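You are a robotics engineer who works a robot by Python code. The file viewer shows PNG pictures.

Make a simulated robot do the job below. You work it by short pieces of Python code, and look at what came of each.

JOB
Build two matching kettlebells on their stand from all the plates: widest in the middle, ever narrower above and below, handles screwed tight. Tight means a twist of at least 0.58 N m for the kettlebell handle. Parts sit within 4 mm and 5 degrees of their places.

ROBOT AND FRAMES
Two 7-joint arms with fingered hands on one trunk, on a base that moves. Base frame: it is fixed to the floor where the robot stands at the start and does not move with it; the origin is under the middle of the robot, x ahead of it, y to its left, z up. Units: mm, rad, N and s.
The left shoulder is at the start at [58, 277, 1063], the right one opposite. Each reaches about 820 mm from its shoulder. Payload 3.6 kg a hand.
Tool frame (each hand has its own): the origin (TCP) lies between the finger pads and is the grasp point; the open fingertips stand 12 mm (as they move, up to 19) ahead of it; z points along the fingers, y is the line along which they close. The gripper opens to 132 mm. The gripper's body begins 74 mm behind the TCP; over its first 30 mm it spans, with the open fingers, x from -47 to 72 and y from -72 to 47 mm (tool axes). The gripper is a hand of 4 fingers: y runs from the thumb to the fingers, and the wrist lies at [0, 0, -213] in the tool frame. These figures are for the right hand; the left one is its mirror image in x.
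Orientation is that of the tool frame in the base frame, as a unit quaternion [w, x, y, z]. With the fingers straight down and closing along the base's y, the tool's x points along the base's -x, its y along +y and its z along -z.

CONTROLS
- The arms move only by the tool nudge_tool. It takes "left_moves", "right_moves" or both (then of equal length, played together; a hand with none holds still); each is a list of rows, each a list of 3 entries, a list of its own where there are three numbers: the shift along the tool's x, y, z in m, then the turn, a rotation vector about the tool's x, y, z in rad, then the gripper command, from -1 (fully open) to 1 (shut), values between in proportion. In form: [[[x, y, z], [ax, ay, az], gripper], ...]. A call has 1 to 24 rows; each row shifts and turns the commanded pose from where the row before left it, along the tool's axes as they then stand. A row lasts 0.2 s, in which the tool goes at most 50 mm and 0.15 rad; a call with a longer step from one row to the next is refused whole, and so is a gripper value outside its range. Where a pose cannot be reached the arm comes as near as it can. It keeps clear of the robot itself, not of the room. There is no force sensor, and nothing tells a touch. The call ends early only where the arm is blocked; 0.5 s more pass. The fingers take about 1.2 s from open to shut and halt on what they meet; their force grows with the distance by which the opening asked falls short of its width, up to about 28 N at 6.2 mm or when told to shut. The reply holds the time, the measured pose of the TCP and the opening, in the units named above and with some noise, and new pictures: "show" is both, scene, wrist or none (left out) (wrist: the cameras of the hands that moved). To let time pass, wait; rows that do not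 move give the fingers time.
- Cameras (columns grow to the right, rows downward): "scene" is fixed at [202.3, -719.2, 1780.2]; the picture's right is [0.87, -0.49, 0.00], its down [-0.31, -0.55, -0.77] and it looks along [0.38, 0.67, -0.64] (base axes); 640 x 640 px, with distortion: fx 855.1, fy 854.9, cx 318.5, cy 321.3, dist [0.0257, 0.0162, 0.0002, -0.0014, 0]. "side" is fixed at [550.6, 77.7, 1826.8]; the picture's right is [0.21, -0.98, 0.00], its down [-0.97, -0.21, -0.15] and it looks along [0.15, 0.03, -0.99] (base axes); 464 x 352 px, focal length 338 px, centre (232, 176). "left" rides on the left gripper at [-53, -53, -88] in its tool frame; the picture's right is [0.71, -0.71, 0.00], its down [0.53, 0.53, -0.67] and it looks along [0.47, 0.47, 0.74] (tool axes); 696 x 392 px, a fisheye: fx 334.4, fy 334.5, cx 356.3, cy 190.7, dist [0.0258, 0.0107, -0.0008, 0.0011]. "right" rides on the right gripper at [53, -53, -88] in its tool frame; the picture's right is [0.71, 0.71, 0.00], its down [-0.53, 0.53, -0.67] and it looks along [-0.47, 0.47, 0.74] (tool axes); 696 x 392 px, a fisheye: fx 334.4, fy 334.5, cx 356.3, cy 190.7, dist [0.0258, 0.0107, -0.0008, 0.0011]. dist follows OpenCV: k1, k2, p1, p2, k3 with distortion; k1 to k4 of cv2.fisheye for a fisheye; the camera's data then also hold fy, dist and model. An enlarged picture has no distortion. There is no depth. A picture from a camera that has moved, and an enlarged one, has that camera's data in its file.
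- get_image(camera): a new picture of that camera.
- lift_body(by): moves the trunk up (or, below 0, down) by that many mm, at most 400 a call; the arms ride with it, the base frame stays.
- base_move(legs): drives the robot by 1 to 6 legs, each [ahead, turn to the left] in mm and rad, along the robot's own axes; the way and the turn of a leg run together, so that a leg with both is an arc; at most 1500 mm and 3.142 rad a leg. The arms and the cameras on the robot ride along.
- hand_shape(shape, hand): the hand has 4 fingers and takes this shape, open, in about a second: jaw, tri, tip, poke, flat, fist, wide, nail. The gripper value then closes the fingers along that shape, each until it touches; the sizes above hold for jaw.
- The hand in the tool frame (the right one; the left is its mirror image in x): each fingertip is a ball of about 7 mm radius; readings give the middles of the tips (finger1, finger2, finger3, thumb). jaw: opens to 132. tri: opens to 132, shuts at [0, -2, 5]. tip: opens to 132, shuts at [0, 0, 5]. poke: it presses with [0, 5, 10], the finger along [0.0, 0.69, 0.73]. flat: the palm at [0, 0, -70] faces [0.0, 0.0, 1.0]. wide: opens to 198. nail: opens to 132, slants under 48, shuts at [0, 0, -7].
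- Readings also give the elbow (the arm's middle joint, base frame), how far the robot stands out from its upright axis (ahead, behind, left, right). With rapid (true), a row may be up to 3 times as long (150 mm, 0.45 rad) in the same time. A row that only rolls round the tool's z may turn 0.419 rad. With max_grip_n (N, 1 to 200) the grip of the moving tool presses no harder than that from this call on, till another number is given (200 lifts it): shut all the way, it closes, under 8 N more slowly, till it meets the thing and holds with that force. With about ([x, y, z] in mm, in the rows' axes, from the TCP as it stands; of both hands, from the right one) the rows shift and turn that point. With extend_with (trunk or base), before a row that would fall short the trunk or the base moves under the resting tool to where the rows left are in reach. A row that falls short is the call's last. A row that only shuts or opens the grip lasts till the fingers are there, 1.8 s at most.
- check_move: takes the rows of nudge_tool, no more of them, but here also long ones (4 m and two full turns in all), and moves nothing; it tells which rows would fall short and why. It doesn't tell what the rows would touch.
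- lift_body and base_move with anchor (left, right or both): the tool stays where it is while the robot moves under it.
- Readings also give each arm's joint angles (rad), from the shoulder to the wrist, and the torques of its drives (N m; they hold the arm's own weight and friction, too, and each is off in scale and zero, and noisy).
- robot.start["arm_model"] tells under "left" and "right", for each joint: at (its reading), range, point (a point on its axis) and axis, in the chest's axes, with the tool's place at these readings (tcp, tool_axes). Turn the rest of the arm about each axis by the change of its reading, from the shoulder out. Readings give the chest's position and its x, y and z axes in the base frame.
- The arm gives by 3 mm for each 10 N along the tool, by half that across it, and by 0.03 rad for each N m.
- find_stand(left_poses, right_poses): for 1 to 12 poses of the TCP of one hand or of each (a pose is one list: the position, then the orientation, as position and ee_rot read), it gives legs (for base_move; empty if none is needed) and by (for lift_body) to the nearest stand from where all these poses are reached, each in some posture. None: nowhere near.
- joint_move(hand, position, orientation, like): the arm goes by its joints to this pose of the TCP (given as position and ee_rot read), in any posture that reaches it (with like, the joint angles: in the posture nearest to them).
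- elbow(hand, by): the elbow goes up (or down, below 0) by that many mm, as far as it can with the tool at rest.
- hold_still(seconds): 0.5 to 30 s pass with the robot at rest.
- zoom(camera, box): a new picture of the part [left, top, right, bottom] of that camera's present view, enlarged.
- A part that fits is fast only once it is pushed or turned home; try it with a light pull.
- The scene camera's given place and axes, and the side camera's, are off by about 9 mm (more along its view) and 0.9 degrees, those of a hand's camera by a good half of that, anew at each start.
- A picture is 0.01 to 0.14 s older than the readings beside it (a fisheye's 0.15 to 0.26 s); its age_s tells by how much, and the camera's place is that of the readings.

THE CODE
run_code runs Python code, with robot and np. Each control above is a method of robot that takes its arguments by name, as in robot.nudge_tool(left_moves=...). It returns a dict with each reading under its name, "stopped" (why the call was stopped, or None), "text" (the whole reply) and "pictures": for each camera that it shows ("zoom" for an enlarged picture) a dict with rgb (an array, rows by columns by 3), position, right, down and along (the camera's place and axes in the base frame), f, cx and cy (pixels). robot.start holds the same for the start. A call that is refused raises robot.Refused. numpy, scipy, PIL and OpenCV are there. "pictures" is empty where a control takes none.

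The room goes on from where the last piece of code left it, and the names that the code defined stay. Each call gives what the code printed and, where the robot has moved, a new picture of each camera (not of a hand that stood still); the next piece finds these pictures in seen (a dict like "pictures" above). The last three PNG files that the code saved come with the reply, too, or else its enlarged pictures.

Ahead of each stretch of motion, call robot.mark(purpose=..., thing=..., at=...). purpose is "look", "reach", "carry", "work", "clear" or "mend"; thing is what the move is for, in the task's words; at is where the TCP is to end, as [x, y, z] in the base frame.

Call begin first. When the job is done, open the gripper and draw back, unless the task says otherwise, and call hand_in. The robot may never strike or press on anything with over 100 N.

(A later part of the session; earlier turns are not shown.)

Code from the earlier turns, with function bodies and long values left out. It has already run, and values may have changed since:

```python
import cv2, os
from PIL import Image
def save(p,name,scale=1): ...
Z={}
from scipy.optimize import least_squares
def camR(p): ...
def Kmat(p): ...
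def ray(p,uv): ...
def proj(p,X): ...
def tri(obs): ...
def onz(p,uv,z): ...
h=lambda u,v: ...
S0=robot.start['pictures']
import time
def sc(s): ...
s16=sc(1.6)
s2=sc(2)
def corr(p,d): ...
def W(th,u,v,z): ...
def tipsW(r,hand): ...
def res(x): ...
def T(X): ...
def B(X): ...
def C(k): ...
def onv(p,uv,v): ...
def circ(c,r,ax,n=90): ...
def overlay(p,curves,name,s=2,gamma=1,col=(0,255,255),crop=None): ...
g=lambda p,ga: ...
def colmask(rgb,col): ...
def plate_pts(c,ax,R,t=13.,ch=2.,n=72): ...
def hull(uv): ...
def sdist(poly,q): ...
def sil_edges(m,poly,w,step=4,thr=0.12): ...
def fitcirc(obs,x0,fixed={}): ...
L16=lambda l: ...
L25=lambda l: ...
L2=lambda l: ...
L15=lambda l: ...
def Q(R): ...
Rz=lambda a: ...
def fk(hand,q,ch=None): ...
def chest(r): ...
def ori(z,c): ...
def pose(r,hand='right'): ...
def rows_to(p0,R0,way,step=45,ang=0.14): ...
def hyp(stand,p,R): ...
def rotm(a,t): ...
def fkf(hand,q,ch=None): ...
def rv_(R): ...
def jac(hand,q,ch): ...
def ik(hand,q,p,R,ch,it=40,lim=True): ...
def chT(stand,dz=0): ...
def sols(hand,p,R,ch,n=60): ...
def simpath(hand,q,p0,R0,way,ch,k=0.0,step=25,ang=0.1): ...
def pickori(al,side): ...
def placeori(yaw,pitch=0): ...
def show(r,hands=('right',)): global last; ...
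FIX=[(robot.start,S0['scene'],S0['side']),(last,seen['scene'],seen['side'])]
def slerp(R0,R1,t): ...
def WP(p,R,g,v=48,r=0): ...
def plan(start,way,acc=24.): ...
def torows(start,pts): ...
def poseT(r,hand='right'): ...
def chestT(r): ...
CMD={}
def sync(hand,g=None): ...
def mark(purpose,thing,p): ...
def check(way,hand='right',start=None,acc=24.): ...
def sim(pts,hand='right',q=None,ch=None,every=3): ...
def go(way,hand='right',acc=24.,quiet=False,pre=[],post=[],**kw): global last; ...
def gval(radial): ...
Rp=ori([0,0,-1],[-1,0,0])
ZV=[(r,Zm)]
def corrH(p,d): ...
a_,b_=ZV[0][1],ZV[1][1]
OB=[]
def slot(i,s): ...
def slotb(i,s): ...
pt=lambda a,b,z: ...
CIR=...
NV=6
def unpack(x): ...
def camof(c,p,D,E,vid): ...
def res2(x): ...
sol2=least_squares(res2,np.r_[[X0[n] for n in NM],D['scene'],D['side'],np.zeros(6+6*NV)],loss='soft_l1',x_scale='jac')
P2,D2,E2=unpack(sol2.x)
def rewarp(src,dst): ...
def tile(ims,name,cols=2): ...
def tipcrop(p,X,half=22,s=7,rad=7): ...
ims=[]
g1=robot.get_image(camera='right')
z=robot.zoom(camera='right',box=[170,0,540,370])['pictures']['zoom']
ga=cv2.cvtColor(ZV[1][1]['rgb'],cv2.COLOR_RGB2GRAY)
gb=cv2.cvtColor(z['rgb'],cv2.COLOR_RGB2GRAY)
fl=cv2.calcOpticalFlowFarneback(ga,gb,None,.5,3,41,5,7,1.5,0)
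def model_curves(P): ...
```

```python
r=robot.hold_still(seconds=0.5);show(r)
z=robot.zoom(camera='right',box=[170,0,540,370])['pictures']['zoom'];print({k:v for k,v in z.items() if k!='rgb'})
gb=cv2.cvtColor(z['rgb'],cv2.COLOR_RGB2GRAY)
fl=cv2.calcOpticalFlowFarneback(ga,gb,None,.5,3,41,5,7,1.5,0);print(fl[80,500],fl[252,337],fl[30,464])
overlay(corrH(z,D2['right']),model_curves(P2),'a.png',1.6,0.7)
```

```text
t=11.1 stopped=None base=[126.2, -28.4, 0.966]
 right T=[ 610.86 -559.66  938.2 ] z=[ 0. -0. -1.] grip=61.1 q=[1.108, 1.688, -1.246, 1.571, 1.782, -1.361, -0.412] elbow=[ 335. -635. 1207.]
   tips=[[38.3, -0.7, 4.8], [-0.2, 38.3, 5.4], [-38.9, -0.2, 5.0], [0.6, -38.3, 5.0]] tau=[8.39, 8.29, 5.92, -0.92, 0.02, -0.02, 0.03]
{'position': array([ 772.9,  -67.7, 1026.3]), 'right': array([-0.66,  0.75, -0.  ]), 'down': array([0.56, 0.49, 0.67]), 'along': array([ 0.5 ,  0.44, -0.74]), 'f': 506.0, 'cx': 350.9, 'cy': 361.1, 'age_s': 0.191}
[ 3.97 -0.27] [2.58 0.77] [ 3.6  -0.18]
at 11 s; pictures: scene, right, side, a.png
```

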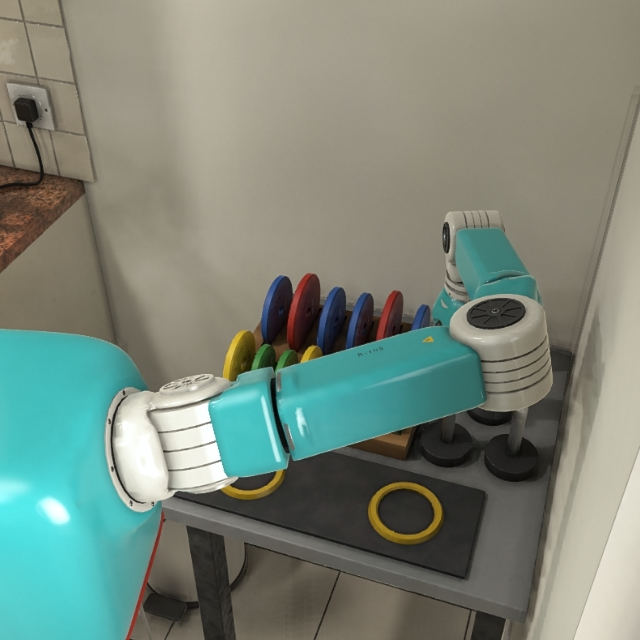

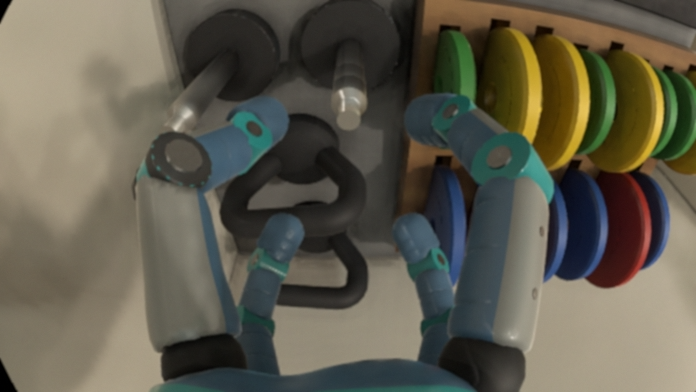

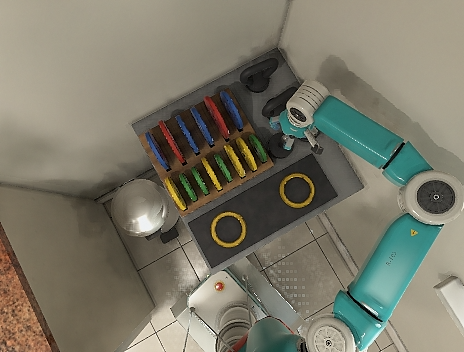

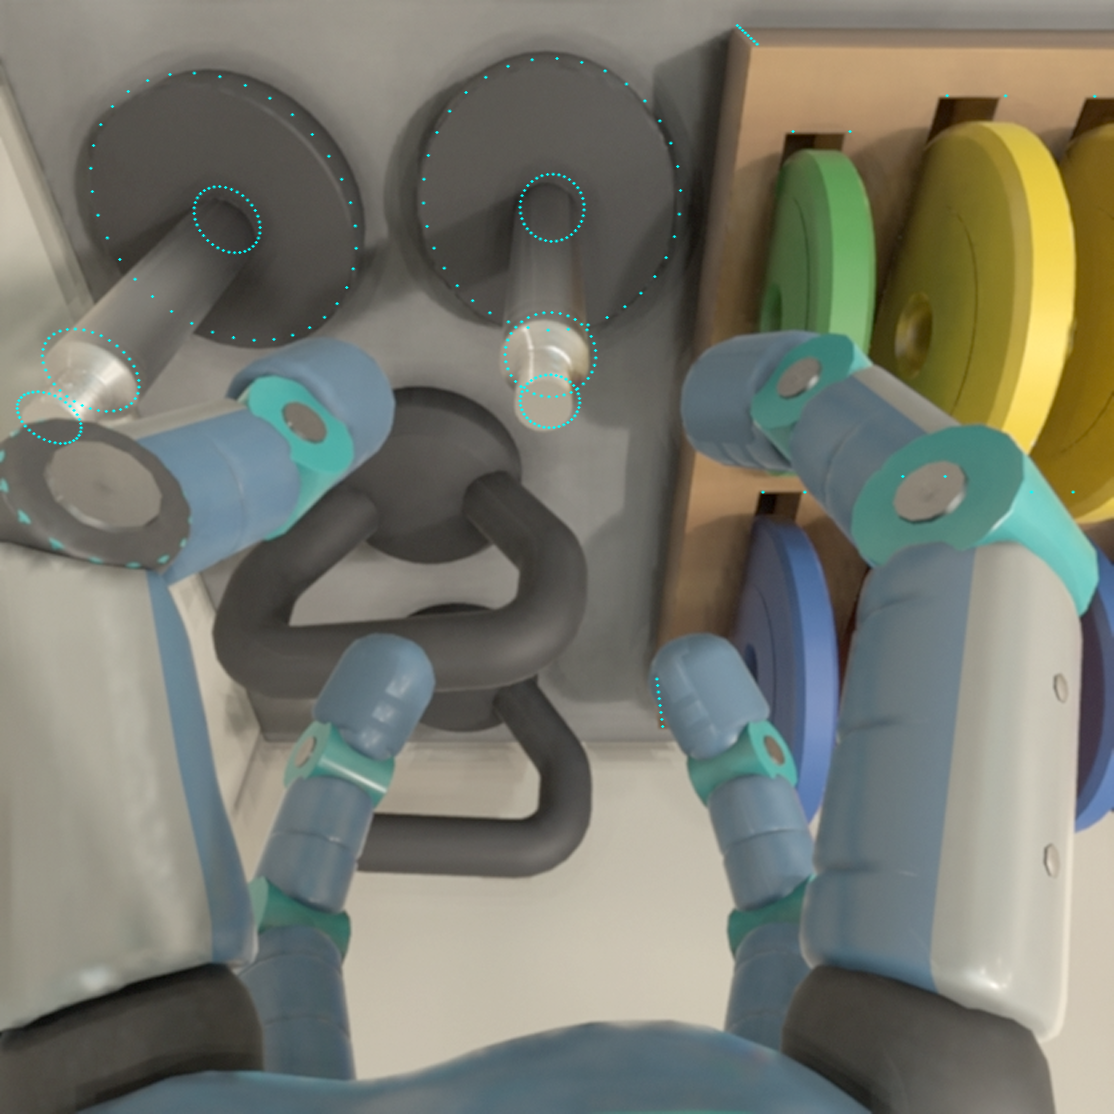

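```python
b2=z;ZV.append((last,z))
OB=[o for o in OB if o[1] is not b_];CIR=[c for c in CIR if c[1] is not b_]
for uv,f in [((750,45),pt('ru0','rv0','zr')),((736,29),pt('ru0','rv0','zt')),((786,133),slot(0,-1)),((846,133),slot(0,1)),((939,98),slot(1,-1)),((999,98),slot(1,1)),((1086,98),slot(2,-1)),((757,492),slotb(0,-1)),((799,491),slotb(0,1)),((544,405),pt('pAu','pAv','zp'))]: OB.append(('right',b2,s16(*uv),f,0.45,2))
CIR.append(('right',b2,L16([(418,205),(438,116),(486,69),(547,51),(617,74),(662,135),(674,195),(657,265),(607,318),(476,316),(434,268)]),lambda P:(P['pAu'],P['pAv'],P['zt']+19,40),2))
OB.append(('right',b2,s16(93,372),lambda P:(P['pBu'],P['pBv'],P['zp']-20),0.8,2))
CIR.append(('right',b2,L16([(77,180),(100,118),(150,81),(210,69)]),lambda P:(P['pBu'],P['pBv'],P['zt']+19,40),2))
ESIG=np.array([[.0015]*3+[.5]*3]*NV);ESIG[1]=[.005]*3+[1.5]*3
def res3(x):
    r=res2(x);r[-6*NV:]=(unpack(x)[2]/ESIG).ravel();return r
sol2=least_squares(res3,sol2.x,loss='soft_l1',x_scale='jac');P2,D2,E2=unpack(sol2.x)
print({k:round(float(v),4 if k=='th' else 1) for k,v in P2.items()});print({c:(np.degrees(d[:3]),d[3:]) for c,d in D2.items()});print(np.c_[np.degrees(E2[:3,:3]),E2[:3,3:]])
def totool(p,r,hand='right'):
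    q=dict(p);o,R=pose(r,hand);q['position']=R.T@(p['position']-o)
    for k in('right','down','along'): q[k]=R.T@p[k]
    return q
for nm,p,r_,pins in [('73',S0['right'],robot.start,[s2(1040,305),s2(1024,150)]),('53',a_,ZV[0][0],[s16(1004,476),s16(895,320)]),('38',b2,last,[s16(930,490),s16(798,377)])]:
    c=totool(corrH(p,D2['right']),r_)
    print(nm,[ (c['position']+ray(c,uv)*(-w-c['position'][1])/ray(c,uv)[1]) for uv,w in zip(pins,(9,8))],r_['right_fingertips'][0])
```

```text
{'th': 0.7213, 'zt': 742.8, 'tu0': 362.5, 'tu1': 913.6, 'tv0': -725.9, 'tv1': -172.6, 'zm': 747.3, 'mu0': 384.1, 'mu1': 541.6, 'mv0': -637.3, 'mv1': -181.8, 'zr': 773.7, 'ru0': 567.1, 'ru1': 858.5, 'rv0': -506.0, 'rv1': -177.9, 'gu': 463.5, 'gvL': -285.0, 'gvR': -533.5, 'zg': 749.9, 'pAu': 612.3, 'pAv': -560.9, 'pBu': 615.7, 'pBv': -662.1, 'zp': 882.0, 'sv0': -484.5, 'sp': 40.8, 'sw': 16.2, 'suG': 587.9, 'suY': 579.1, 'suB': 712.4, 'suR': 705.1, 'bv0': -472.3, 'bp': 51.9, 'gR': 55.8}
{'scene': (array([-0.14,  0.24, -0.41]), array([-5.46,  0.41, -7.23])), 'side': (array([ 0.04,  0.34, -0.12]), array([ -0.24,   3.98, -10.83])), 'right': (array([0.11, 0.56, 0.03]), array([ 1.92, -3.26, -5.09]))}
[[-0.01 -0.06 -0.03 -0.12  0.21 -0.04]
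 [ 0.34 -0.07 -0.14 -0.54  1.32  0.93]
 [ 0.    0.21  0.05  0.23 -0.51 -0.11]]
73 [array([ 57.7 ,  -9.  , -40.55]), array([ 67.12,  -8.  , -14.85])] [72.0, -0.2, 5.1]
53 [array([ 57.76,  -9.  , -38.6 ]), array([ 58.03,  -8.  , -10.46])] [53.0, 0.0, 5.0]
38 [array([ 51.79,  -9.  , -36.73]), array([46.05, -8.  , -8.83])] [38.3, -0.7, 4.8]
at 11 s; pictures: none, as the robot has not moved
```

```python
DH=D2['right'].copy();DSC=D2['scene'].copy();DSD=D2['side'].copy()
def syncp(hand='right'): CMD[hand]['p']=poseT(last,hand)[0]
def grip(g,hand='right',n=1,**kw):
    c=CMD[hand];return go([],hand,pre=[(c['p'],c['R'],g)]*n,**kw)
def settle(t=0.5):
    global last
    last=robot.hold_still(seconds=t);return last
def hz(box=[170,0,540,370],cam='right'):
    z=robot.zoom(camera=cam,box=box)['pictures']['zoom'];return corrH(z,DH if cam=='right' else DHL)
DHL=np.zeros(6)
syncp();mark('reach','kettlebell base',[612.3,-560.9,843])
r=go([WP([612.3,-560.9,843],Rp,gval(38),v=35)])
if r['stopped'] is None and np.linalg.norm(poseT(r)[0]-[612.3,-560.9,843])<3:
    r=grip(1.0)
    z=hz();ZV.append((last,z));overlay(z,model_curves(P2),'a.png',1.6,0.7)
```

```text
t=12.2 stopped=None base=[126.2, -28.4, 0.966]
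 right T=[ 614.04 -560.58  841.8 ] z=[ 0. -0. -1.] grip=61.3 q=[0.955, 1.571, -1.293, 1.508, 1.719, -1.159, -0.41] elbow=[ 357. -627. 1170.]
   tips=[[38.3, -0.7, 4.8], [-0.2, 38.3, 5.4], [-38.9, -0.2, 5.0], [0.6, -38.3, 5.0]] tau=[8.39, 8.52, 5.53, -0.9, -0.04, -0.01, -0.08]
 extra: {"right joints allow a turn about the tool's z of": [3.316, -2.443]}
   rows 4 err [ 1.74  0.32 -1.2 ] [-0.16 -0.01 -0.11]
t=15.1 stopped=None base=[126.2, -28.4, 0.966]
 right T=[ 613.19 -561.7   840.8 ] z=[ 0. -0. -1.] grip=15.1 q=[0.955, 1.571, -1.293, 1.506, 1.719, -1.161, -0.41] elbow=[ 357. -627. 1170.]
   tips=[[13.3, -0.6, 5.1], [-0.2, 12.2, 5.2], [-11.4, -0.1, 4.9], [0.0, -13.2, 4.9]] tau=[10.48, 9.37, 7.34, -1.63, 0.05, 0.22, -0.05]
 extra: {"right joints allow a turn about the tool's z of": [3.316, -2.443]}
   rows 1 err [ 0.89 -0.8  -2.2 ] [-0.16 -0.01 -0.11]
at 15 s; pictures: scene, right, side, a.png
```

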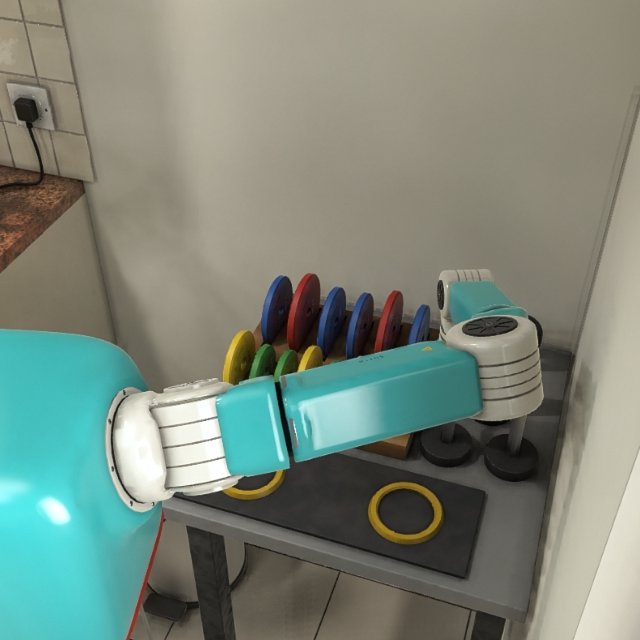

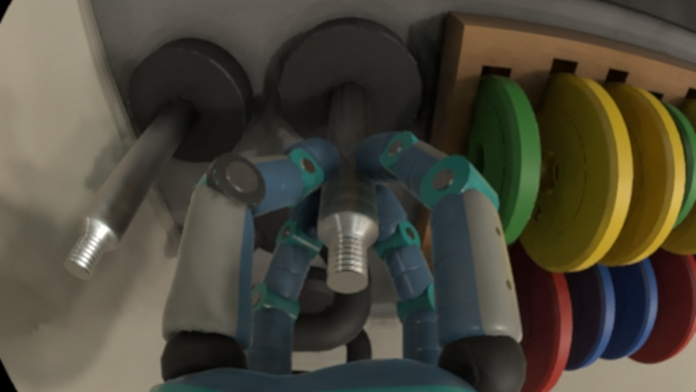

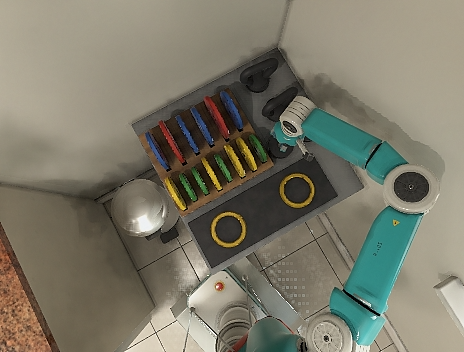

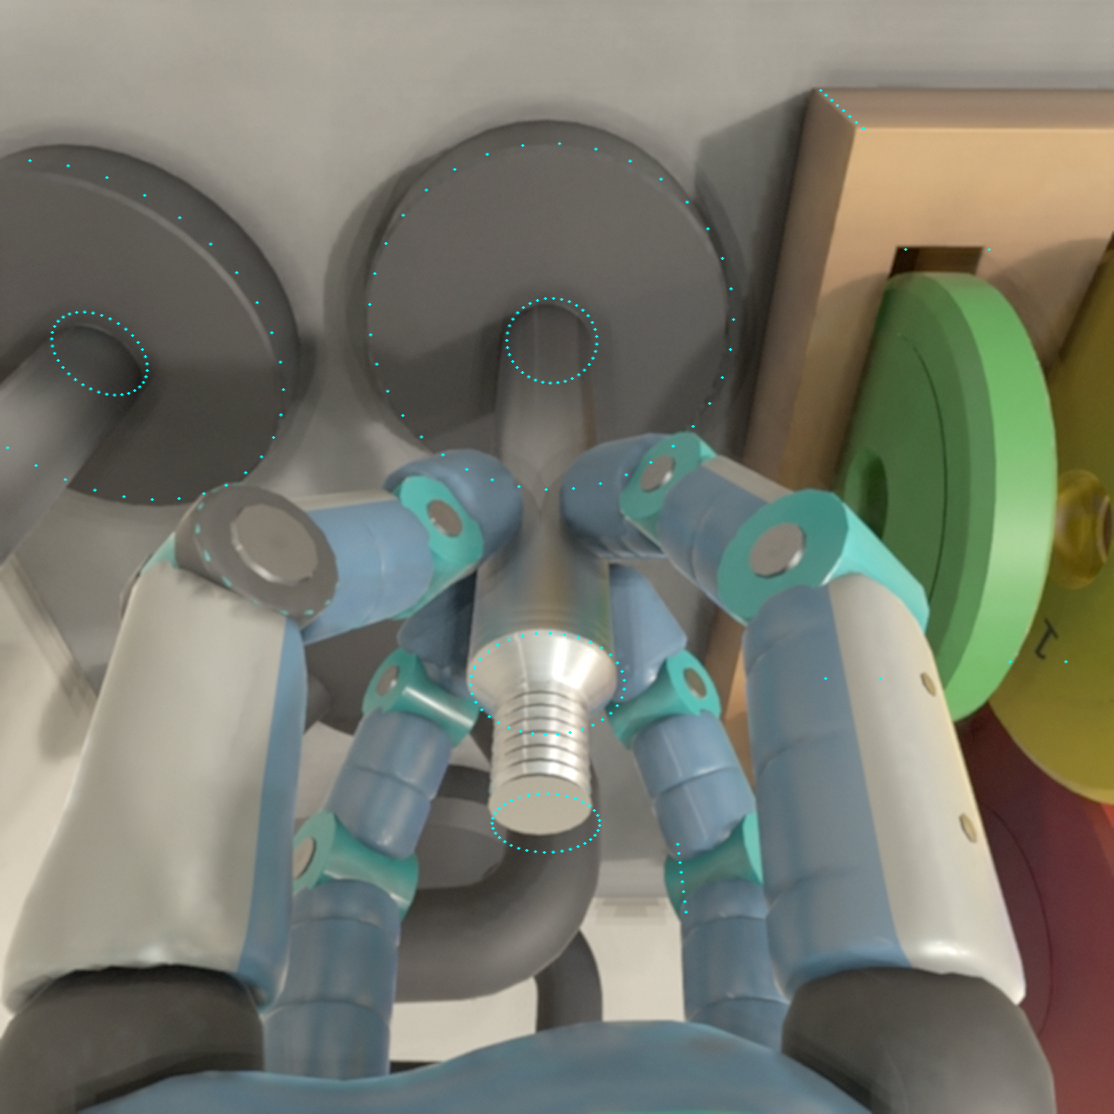

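```python
gA=poseT(last)[0].copy();zA=z;rA=last
syncp();mark('carry','kettlebell base',[463.5,-285,846])
way=[WP([612,-562,893],Rp,1,v=30,r=25),WP([480,-520,895],Rp,1,v=42,r=70),WP([463.5,-285,895],Rp,1,v=42,r=25),WP([463.5,-285,868],Rp,1,v=20)]
sim(check(way))
r=go(way);show(settle())
z=hz();ZV.append((last,z));overlay(z,model_curves(P2),'a.png',1.6,0.7)
```

```text
12 rows: every row is in reach
   0 True [ 613. -562.  858.] [ 0.97  1.59 -1.28  1.51  1.73 -1.19 -0.42] elbow [ 351. -631. 1174.] d 477
   3 True [ 530. -535.  894.] [ 0.96  1.84 -1.27  1.94  1.72 -1.14 -0.22] elbow [ 292. -652. 1222.] d 387
   6 True [ 474. -434.  895.] [ 1.    1.78 -1.23  2.3   1.57 -1.19  0.24] elbow [ 309. -647. 1214.] d 300
   9 True [ 465. -311.  895.] [ 1.13  1.38 -1.2   2.34  1.48 -1.4   0.68] elbow [ 405. -589. 1159.] d 289
   11 True [ 464. -285.  868.] [ 1.11  1.25 -1.25  2.3   1.39 -1.4   0.75] elbow [ 426. -567. 1134.] d 298
t=17.9 stopped=None base=[126.2, -28.5, 0.966]
 right T=[ 464.76 -286.04  867.7 ] z=[-0. -0. -1.] grip=15.0 q=[1.117, 1.253, -1.258, 2.307, 1.384, -1.4, 0.763] elbow=[ 428. -564. 1140.]
   tips=[[13.3, -0.6, 5.1], [-0.2, 12.2, 5.2], [-11.4, -0.1, 4.9], [0.0, -13.2, 4.9]] tau=[12.45, 6.54, 8.05, 0.99, 0.05, 0.11, -0.07]
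 extra: {"right joints allow a turn about the tool's z of": [2.269, -3.665]}
   rows 12 err [ 1.26 -1.04 -0.3 ] [-0.25  0.07 -0.11]
t=18.4 stopped=None base=[126.2, -28.4, 0.966]
 right T=[ 463.87 -285.38  869.  ] z=[ 0. -0. -1.] grip=15.0 q=[1.117, 1.255, -1.258, 2.309, 1.386, -1.4, 0.761] elbow=[ 427. -567. 1140.]
   tips=[[13.3, -0.6, 5.1], [-0.2, 12.2, 5.2], [-11.4, -0.1, 4.9], [0.0, -13.2, 4.9]] tau=[12.54, 6.55, 8.02, 1.26, 0.1, -0.03, -0.02]
at 18 s; pictures: scene, right, side, a.png
```

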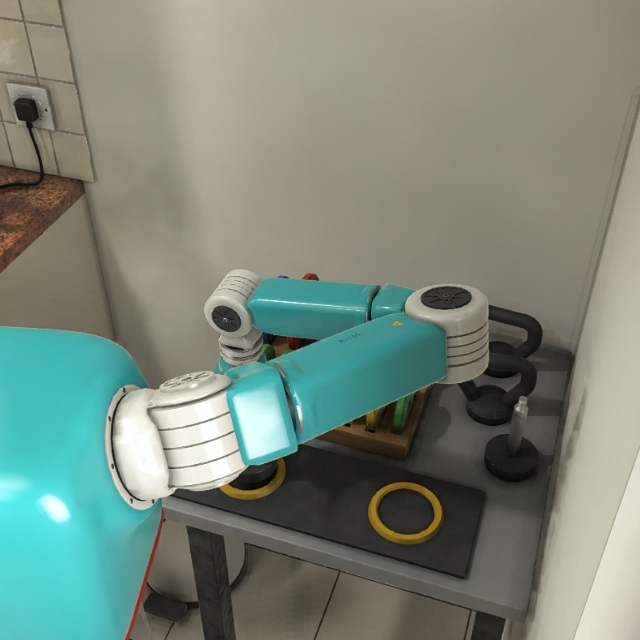

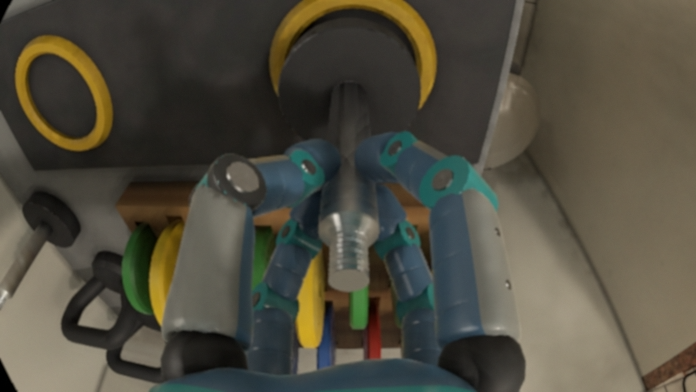

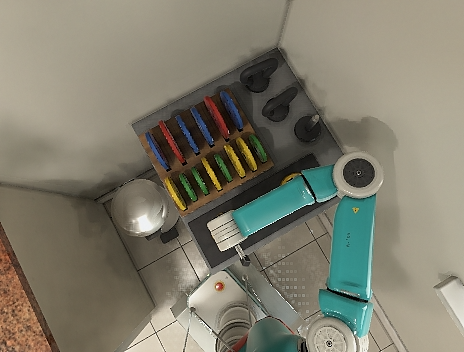

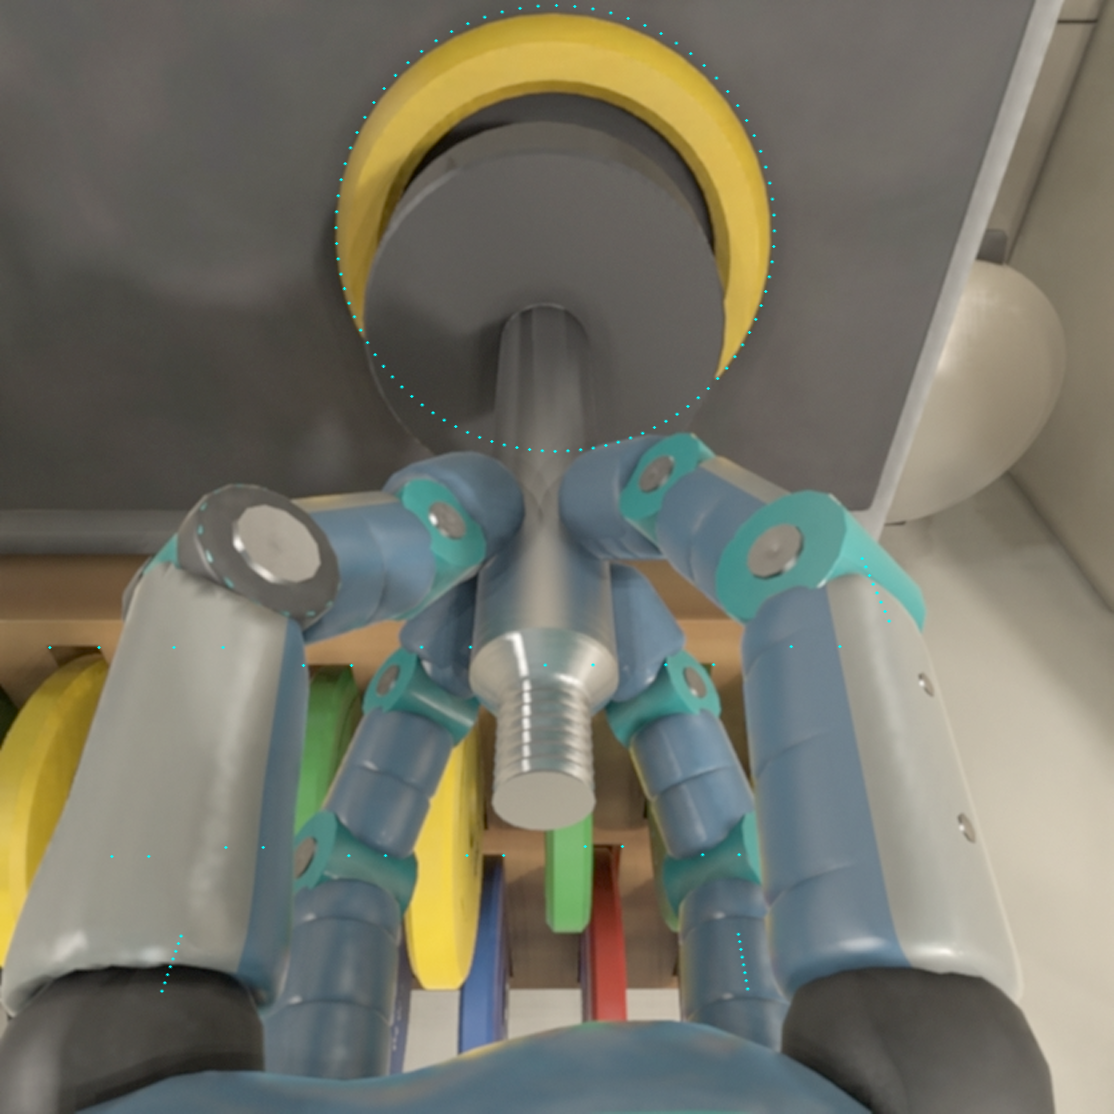

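```python
outer=L16([(338,235),(360,135),(430,52),(550,14),(680,55),(750,140),(771,240),(750,325),(348,300)])
inner=L16([(405,185),(450,127),(550,92),(650,127),(700,190),(714,245)])
for zz in (747.5,750,753): print('outer',fitcirc([(z,outer)],[463,-285,zz,56],{2:zz}),'inner',fitcirc([(z,inner)],[463,-285,zz,42],{2:zz}))
dtop=L16([(366,300),(400,212),(470,158),(548,143),(630,160),(700,220),(724,310),(715,380),(380,385)])
print('disc top',fitcirc([(z,dtop)],[463,-285,790,40],{3:39.7}));print('disc bottom',fitcirc([(z,L16([(450,152),(548,122),(640,148)]))],[463,-285,771,40],{2:771,3:40}))
print('post foot',fitcirc([(z,L16([(502,335),(515,313),(545,304),(575,314),(587,335)]))],[463,-285,790.5,10],{2:790.5,3:10}))
print('post top',fitcirc([(z,L16([(493,800),(510,780),(544,771),(580,781),(595,801),(578,822),(544,829),(510,822)]))],[463,-285,910,6],{3:6}))
print('shoulder',fitcirc([(z,L16([(470,680),(490,645),(544,629),(598,645),(618,680)]))],[463,-285,890,10],{3:10}))
zz=hz([0,20,150,170]);ZV.append((last,zz));overlay(zz,model_curves(P2),'a.png',1.6,0.7)
```

```text
outer (array([ 464.79, -285.22,  747.5 ,   55.49]), np.float64(0.2)) inner (array([ 466.26, -285.89,  747.5 ,   42.14]), np.float64(0.1))
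outer (array([ 463.83, -285.21,  750.  ,   54.83]), np.float64(0.2)) inner (array([ 465.28, -285.87,  750.  ,   41.64]), np.float64(0.1))
outer (array([ 462.67, -285.2 ,  753.  ,   54.04]), np.float64(0.2)) inner (array([ 464.1 , -285.85,  753.  ,   41.04]), np.float64(0.1))
disc top (array([ 463.93, -286.9 ,  789.26,   39.7 ]), np.float64(0.7))
disc bottom (array([ 464.85, -286.36,  771.  ,   40.  ]), np.float64(0.1))
post foot (array([ 465.13, -287.3 ,  790.5 ,   10.  ]), np.float64(0.3))
post top (array([ 466.76, -286.16,  904.5 ,    6.  ]), np.float64(0.2))
shoulder (array([ 467.11, -286.35,  885.58,   10.  ]), np.float64(0.1))
at 18 s; pictures: a.png
```

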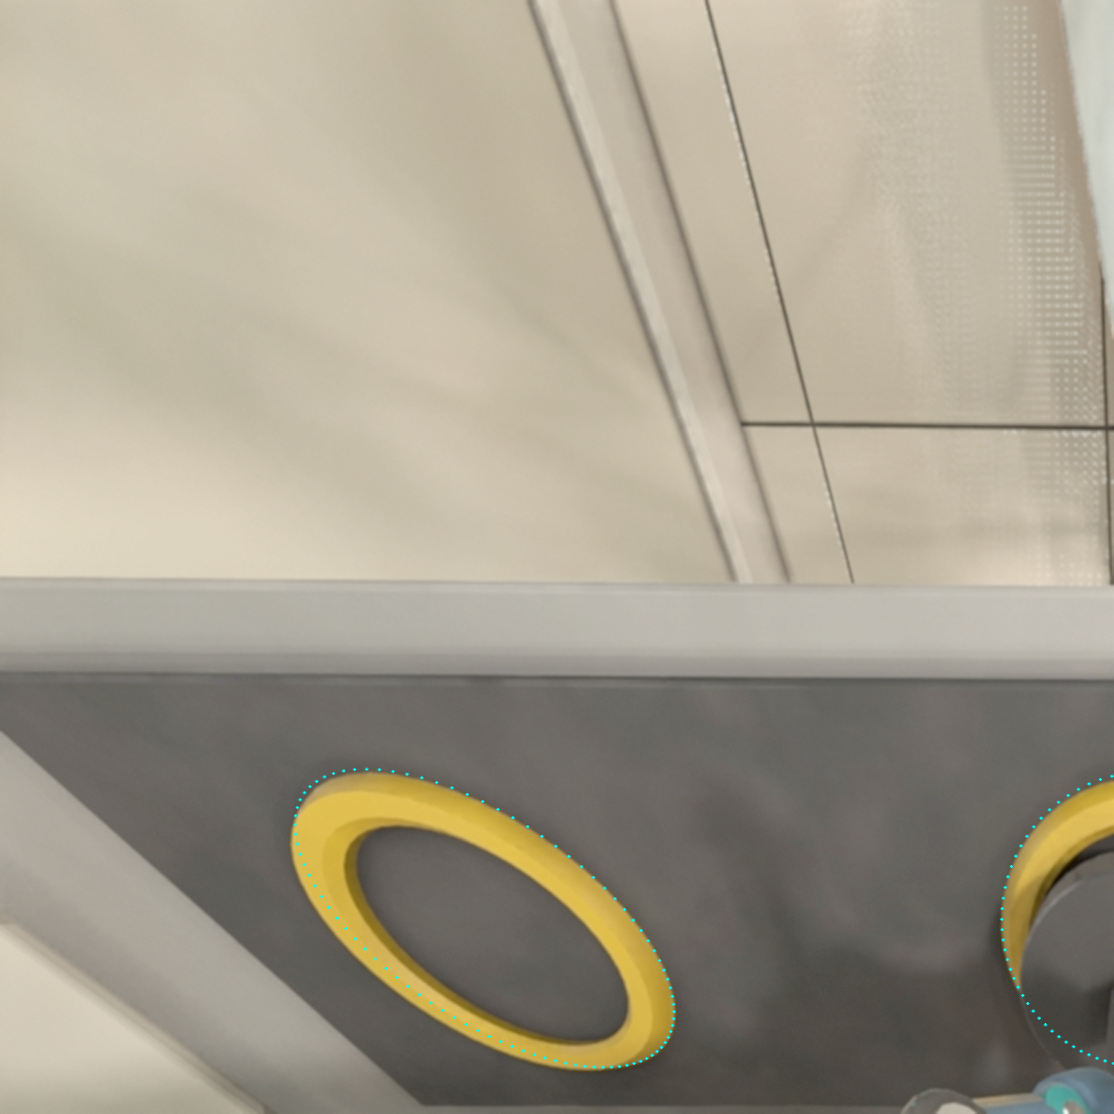

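```python
mark('carry','kettlebell base',[464,-284,846])
c=CMD['right']['p'].copy()
r=go([WP(c+[0.1,1.3,-10],Rp,1,v=12),WP(c+[0.1,1.3,-23.5],Rp,1,v=7)]);show(settle())
z=hz();ZV.append((last,z));overlay(z,model_curves(P2),'a.png',1.6,0.7)
```

```text
t=19.3 stopped=None base=[126.2, -28.4, 0.966]
 right T=[ 464.7  -283.99  849.6 ] z=[ 0.  0. -1.] grip=15.5 q=[1.082, 1.227, -1.281, 2.288, 1.328, -1.377, 0.761] elbow=[ 428. -563. 1127.]
   tips=[[13.3, -0.6, 5.1], [0.5, 13.3, 4.0], [-12.3, -0.9, 4.3], [-0.1, -13.1, 3.4]] tau=[8.71, 5.11, 4.92, 1.16, -0.2, 0.39, -0.05]
 extra: {"right joints allow a turn about the tool's z of": [2.269, -3.84]}
   rows 3 err [ 1.1  -0.29  5.1 ] [ 0.01 -0.16  0.12]
t=19.8 stopped=None base=[126.2, -28.4, 0.966]
 right T=[ 464.7  -283.99  849.6 ] z=[ 0.  0. -1.] grip=15.5 q=[1.08, 1.229, -1.281, 2.286, 1.328, -1.374, 0.757] elbow=[ 426. -564. 1124.]
   tips=[[13.3, -0.6, 5.1], [0.5, 13.3, 4.0], [-12.3, -0.9, 4.3], [-0.1, -13.1, 3.4]] tau=[8.63, 4.55, 4.45, 0.47, -0.01, 0.38, -0.04]
at 20 s; pictures: scene, right, side, a.png
```

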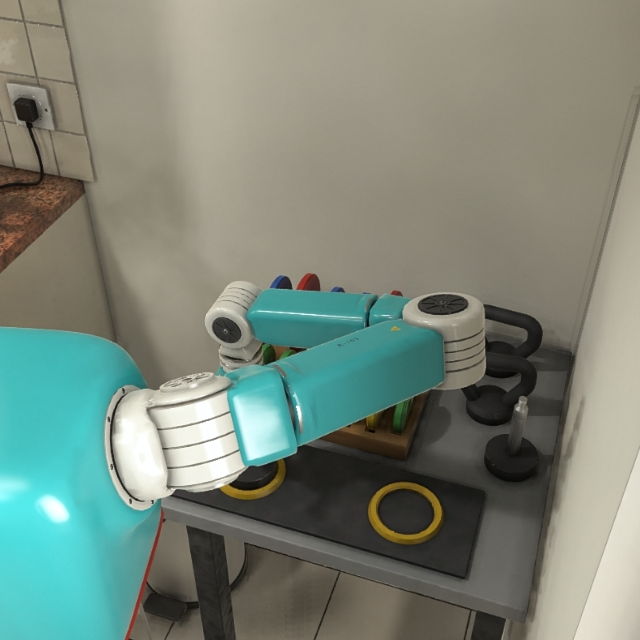

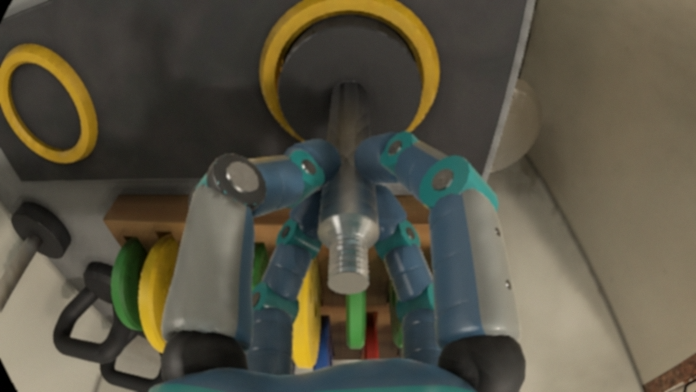

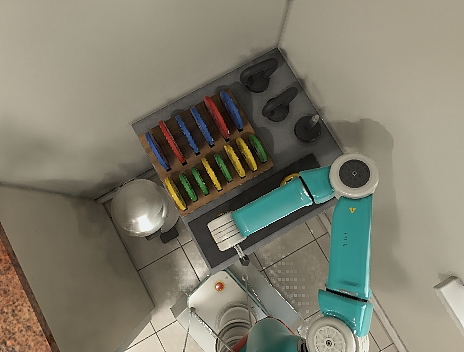

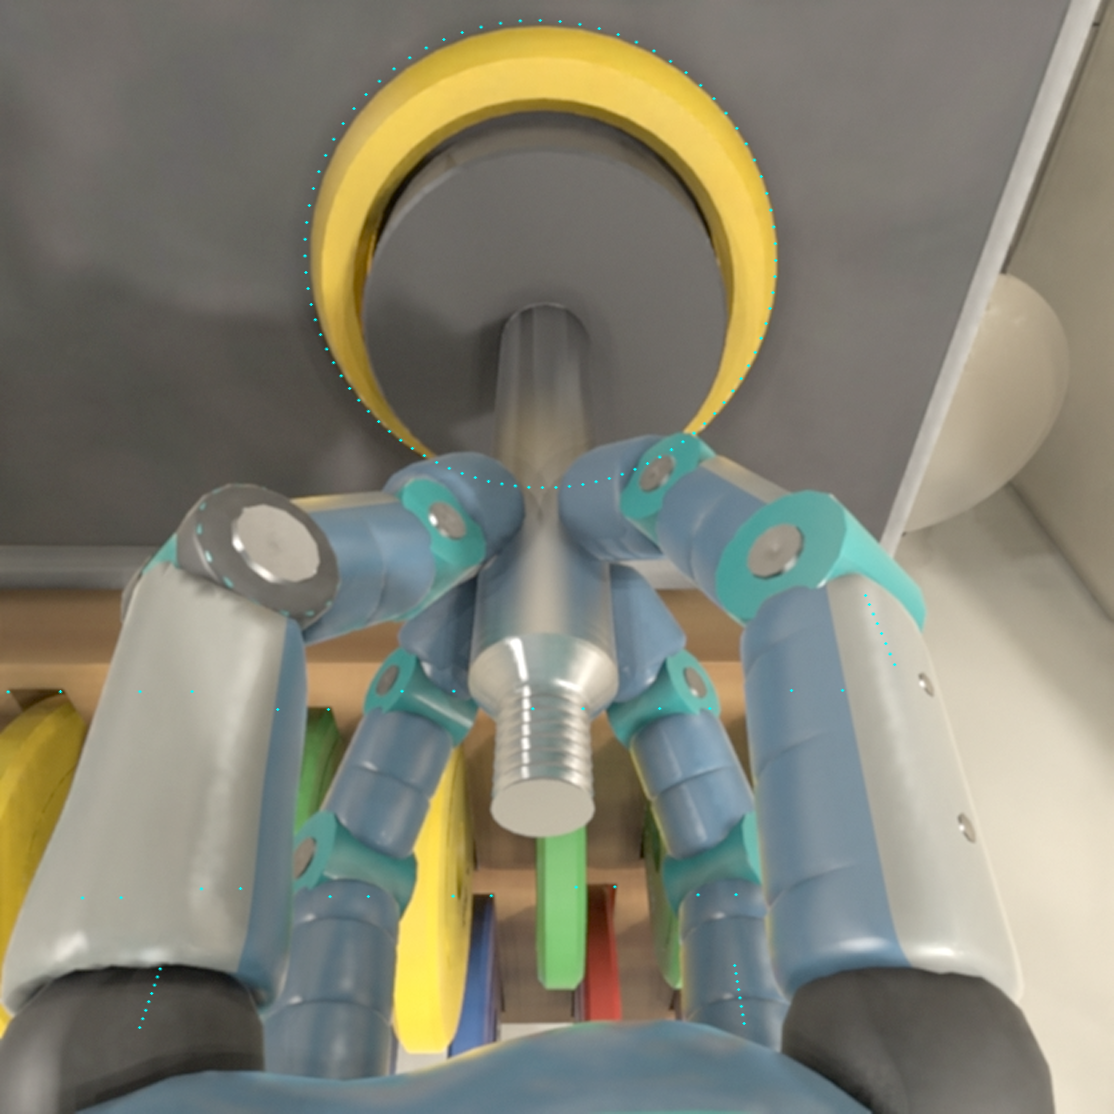

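```python
zs=corr(robot.zoom(camera='scene',box=[200,415,310,525])['pictures']['zoom'],DSC)
cur=[circ(B([464.8,-285.3,zz]),rad,[0,0,1],60) for zz,rad in((771,40),)]
overlay(zs,cur,'a.png',1.6,0.6)
zs2=corr(robot.zoom(camera='scene',box=[390,480,500,590])['pictures']['zoom'],DSC);overlay(zs2,[],'b.png',1.6,0.6)
```

```text
at 20 s; pictures: a.png, b.png
```

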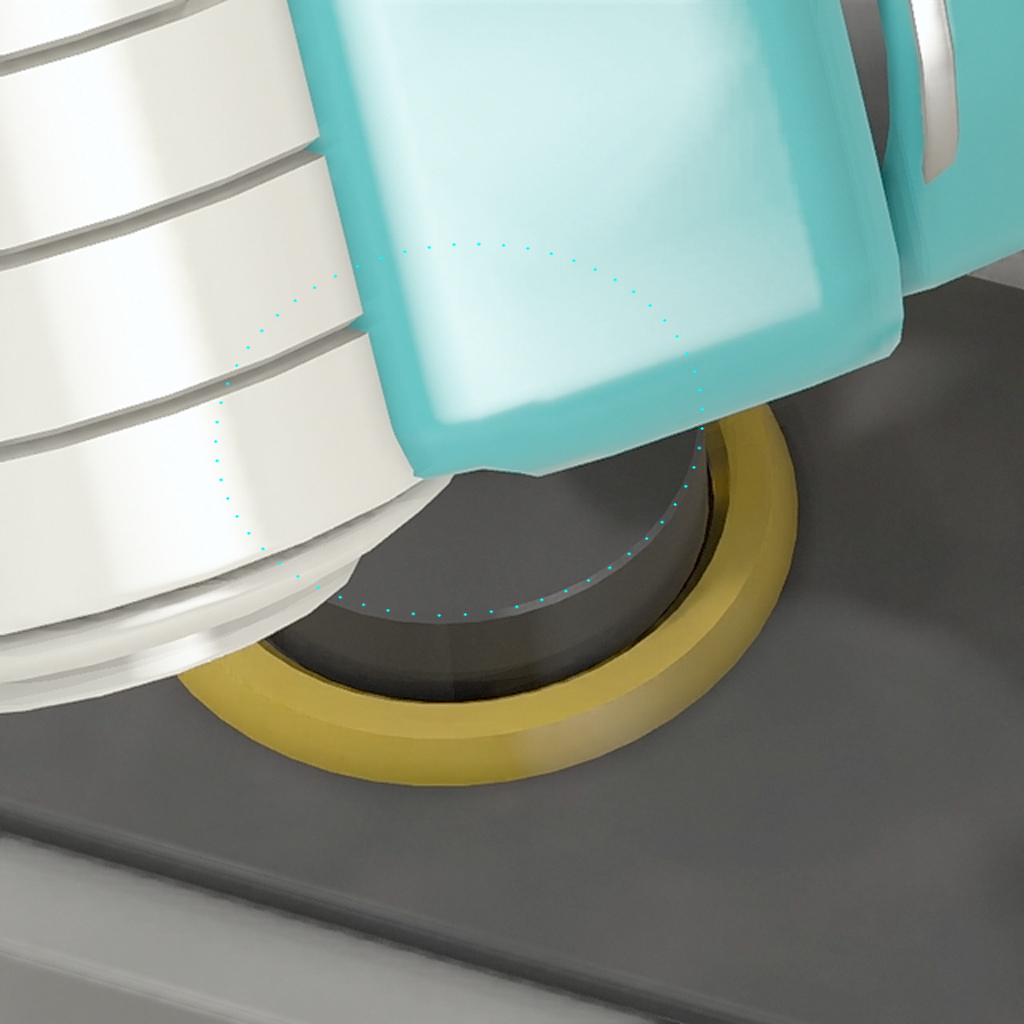

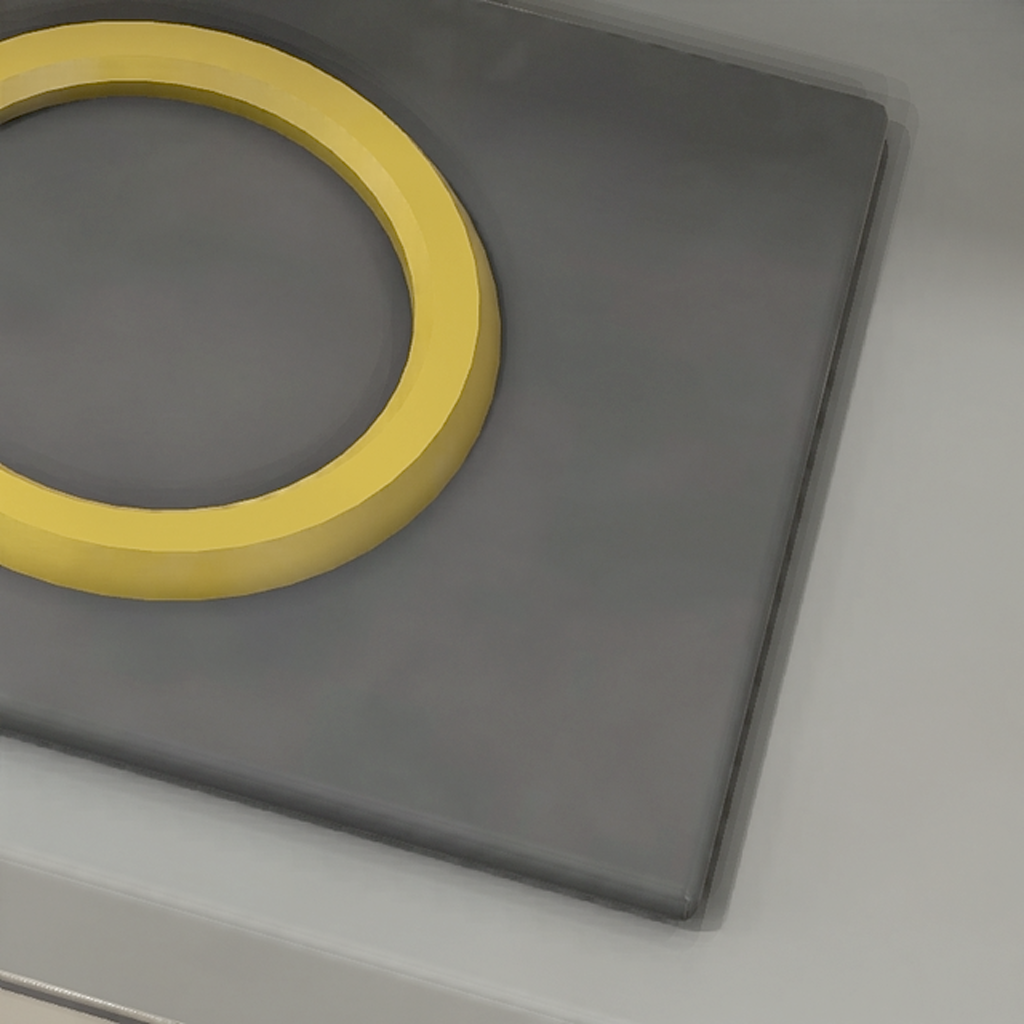

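```python
print('baseboard floor line',T(onz(zz,np.array(L16([(790,580),(612,0)])),0)))
print('postB',fitcirc([(zA,L16([(0,168),(100,176),(200,232),(262,310),(276,400),(245,470),(160,505),(80,492)]))],[616,-662,762,40],{2:762,3:39.7}))
POST={'L':np.array([464.8,-285.0])}
c=CMD['right']['p'].copy();mark('clear','kettlebell base',[464,-284,930])
Rb=ori([0,-np.sin(np.radians(5)),-np.cos(np.radians(5))],[-1,0,0])
r=go([],pre=[(c+[0,0,3.5],Rp,0.6),(c+[0,0,4.5],Rp,gval(38)),(c+[0,0,4.5],Rp,gval(38))],quiet=True);print(r['right_grip_width'])
mark('reach','kettlebell base',[616,-662,843])
tB=np.array([615.5,-663,843.])
way=[WP([464,-284,945],Rp,gval(38),r=35),WP([560,-500,945],Rp,gval(38),r=80),WP(tB+[0,0,100],Rb,gval(38),r=20),WP(tB+[0,0,75],Rb,gval(38),v=25)]
sim(check(way))
if r['right_grip_width']>45:
    r=go(way);show(settle())
    z=hz();ZV.append((last,z));overlay(z,model_curves(P2),'a.png',1.6,0.7)
```

```text
baseboard floor line [[ 303.05 -722.45    0.  ]
 [ -23.05 -722.64    0.  ]]
postB (array([ 616.94, -662.69,  762.  ,   39.7 ]), np.float64(2.0))
   rows 3 err [-0.04 -0.22 -0.5 ] [ 0.08 -0.08  0.12]
62.0
13 rows: every row is in reach
   0 True [ 464. -284.  865.] [ 1.11  1.25 -1.26  2.3   1.37 -1.39  0.76] elbow [ 427. -565. 1135.] d 299
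   3 True [ 489. -339.  945.] [ 1.19  1.5  -1.14  2.28  1.64 -1.44  0.51] elbow [ 383. -607. 1193.] d 304
   6 True [ 543. -463.  945.] [ 1.08  1.74 -1.15  2.01  1.72 -1.35 -0.  ] elbow [ 323. -640. 1217.] d 371
   9 True [ 591. -590.  944.] [ 1.02  1.76 -1.19  1.61  1.76 -1.35 -0.44] elbow [ 315. -644. 1216.] d 458
   12 True [ 616. -663.  918.] [ 0.98  1.67 -1.23  1.3   1.75 -1.32 -0.68] elbow [ 334. -639. 1196.] d 513
t=24.7 stopped=None base=[126.2, -28.4, 0.966]
 right T=[ 617.53 -665.65  918.7 ] z=[ 0.   -0.09 -1.  ] grip=62.2 q=[0.981, 1.676, -1.23, 1.297, 1.751, -1.323, -0.689] elbow=[ 333. -640. 1199.]
   tips=[[37.7, -0.1, 6.0], [0.0, 36.8, 5.5], [-37.1, -0.4, 4.4], [0.4, -38.4, 5.7]] tau=[7.42, 10.0, 5.01, -1.28, -0.11, 0.05, 0.0]
 extra: {"right joints allow a turn about the tool's z of": [3.665, -2.269]}
   rows 13 err [ 2.03 -2.65  0.7 ] [-0.1  -0.08  0.12]
t=25.2 stopped=None base=[126.2, -28.4, 0.966]
 right T=[ 617.66 -665.5   918.6 ] z=[ 0.   -0.09 -1.  ] grip=62.2 q=[0.981, 1.676, -1.23, 1.299, 1.751, -1.323, -0.688] elbow=[ 333. -640. 1199.]
   tips=[[37.7, -0.1, 6.0], [0.0, 36.8, 5.5], [-37.1, -0.4, 4.4], [0.4, -38.4, 5.7]] tau=[7.84, 10.19, 5.11, -1.48, -0.05, -0.08, -0.02]
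at 25 s; pictures: scene, right, side, a.png
```

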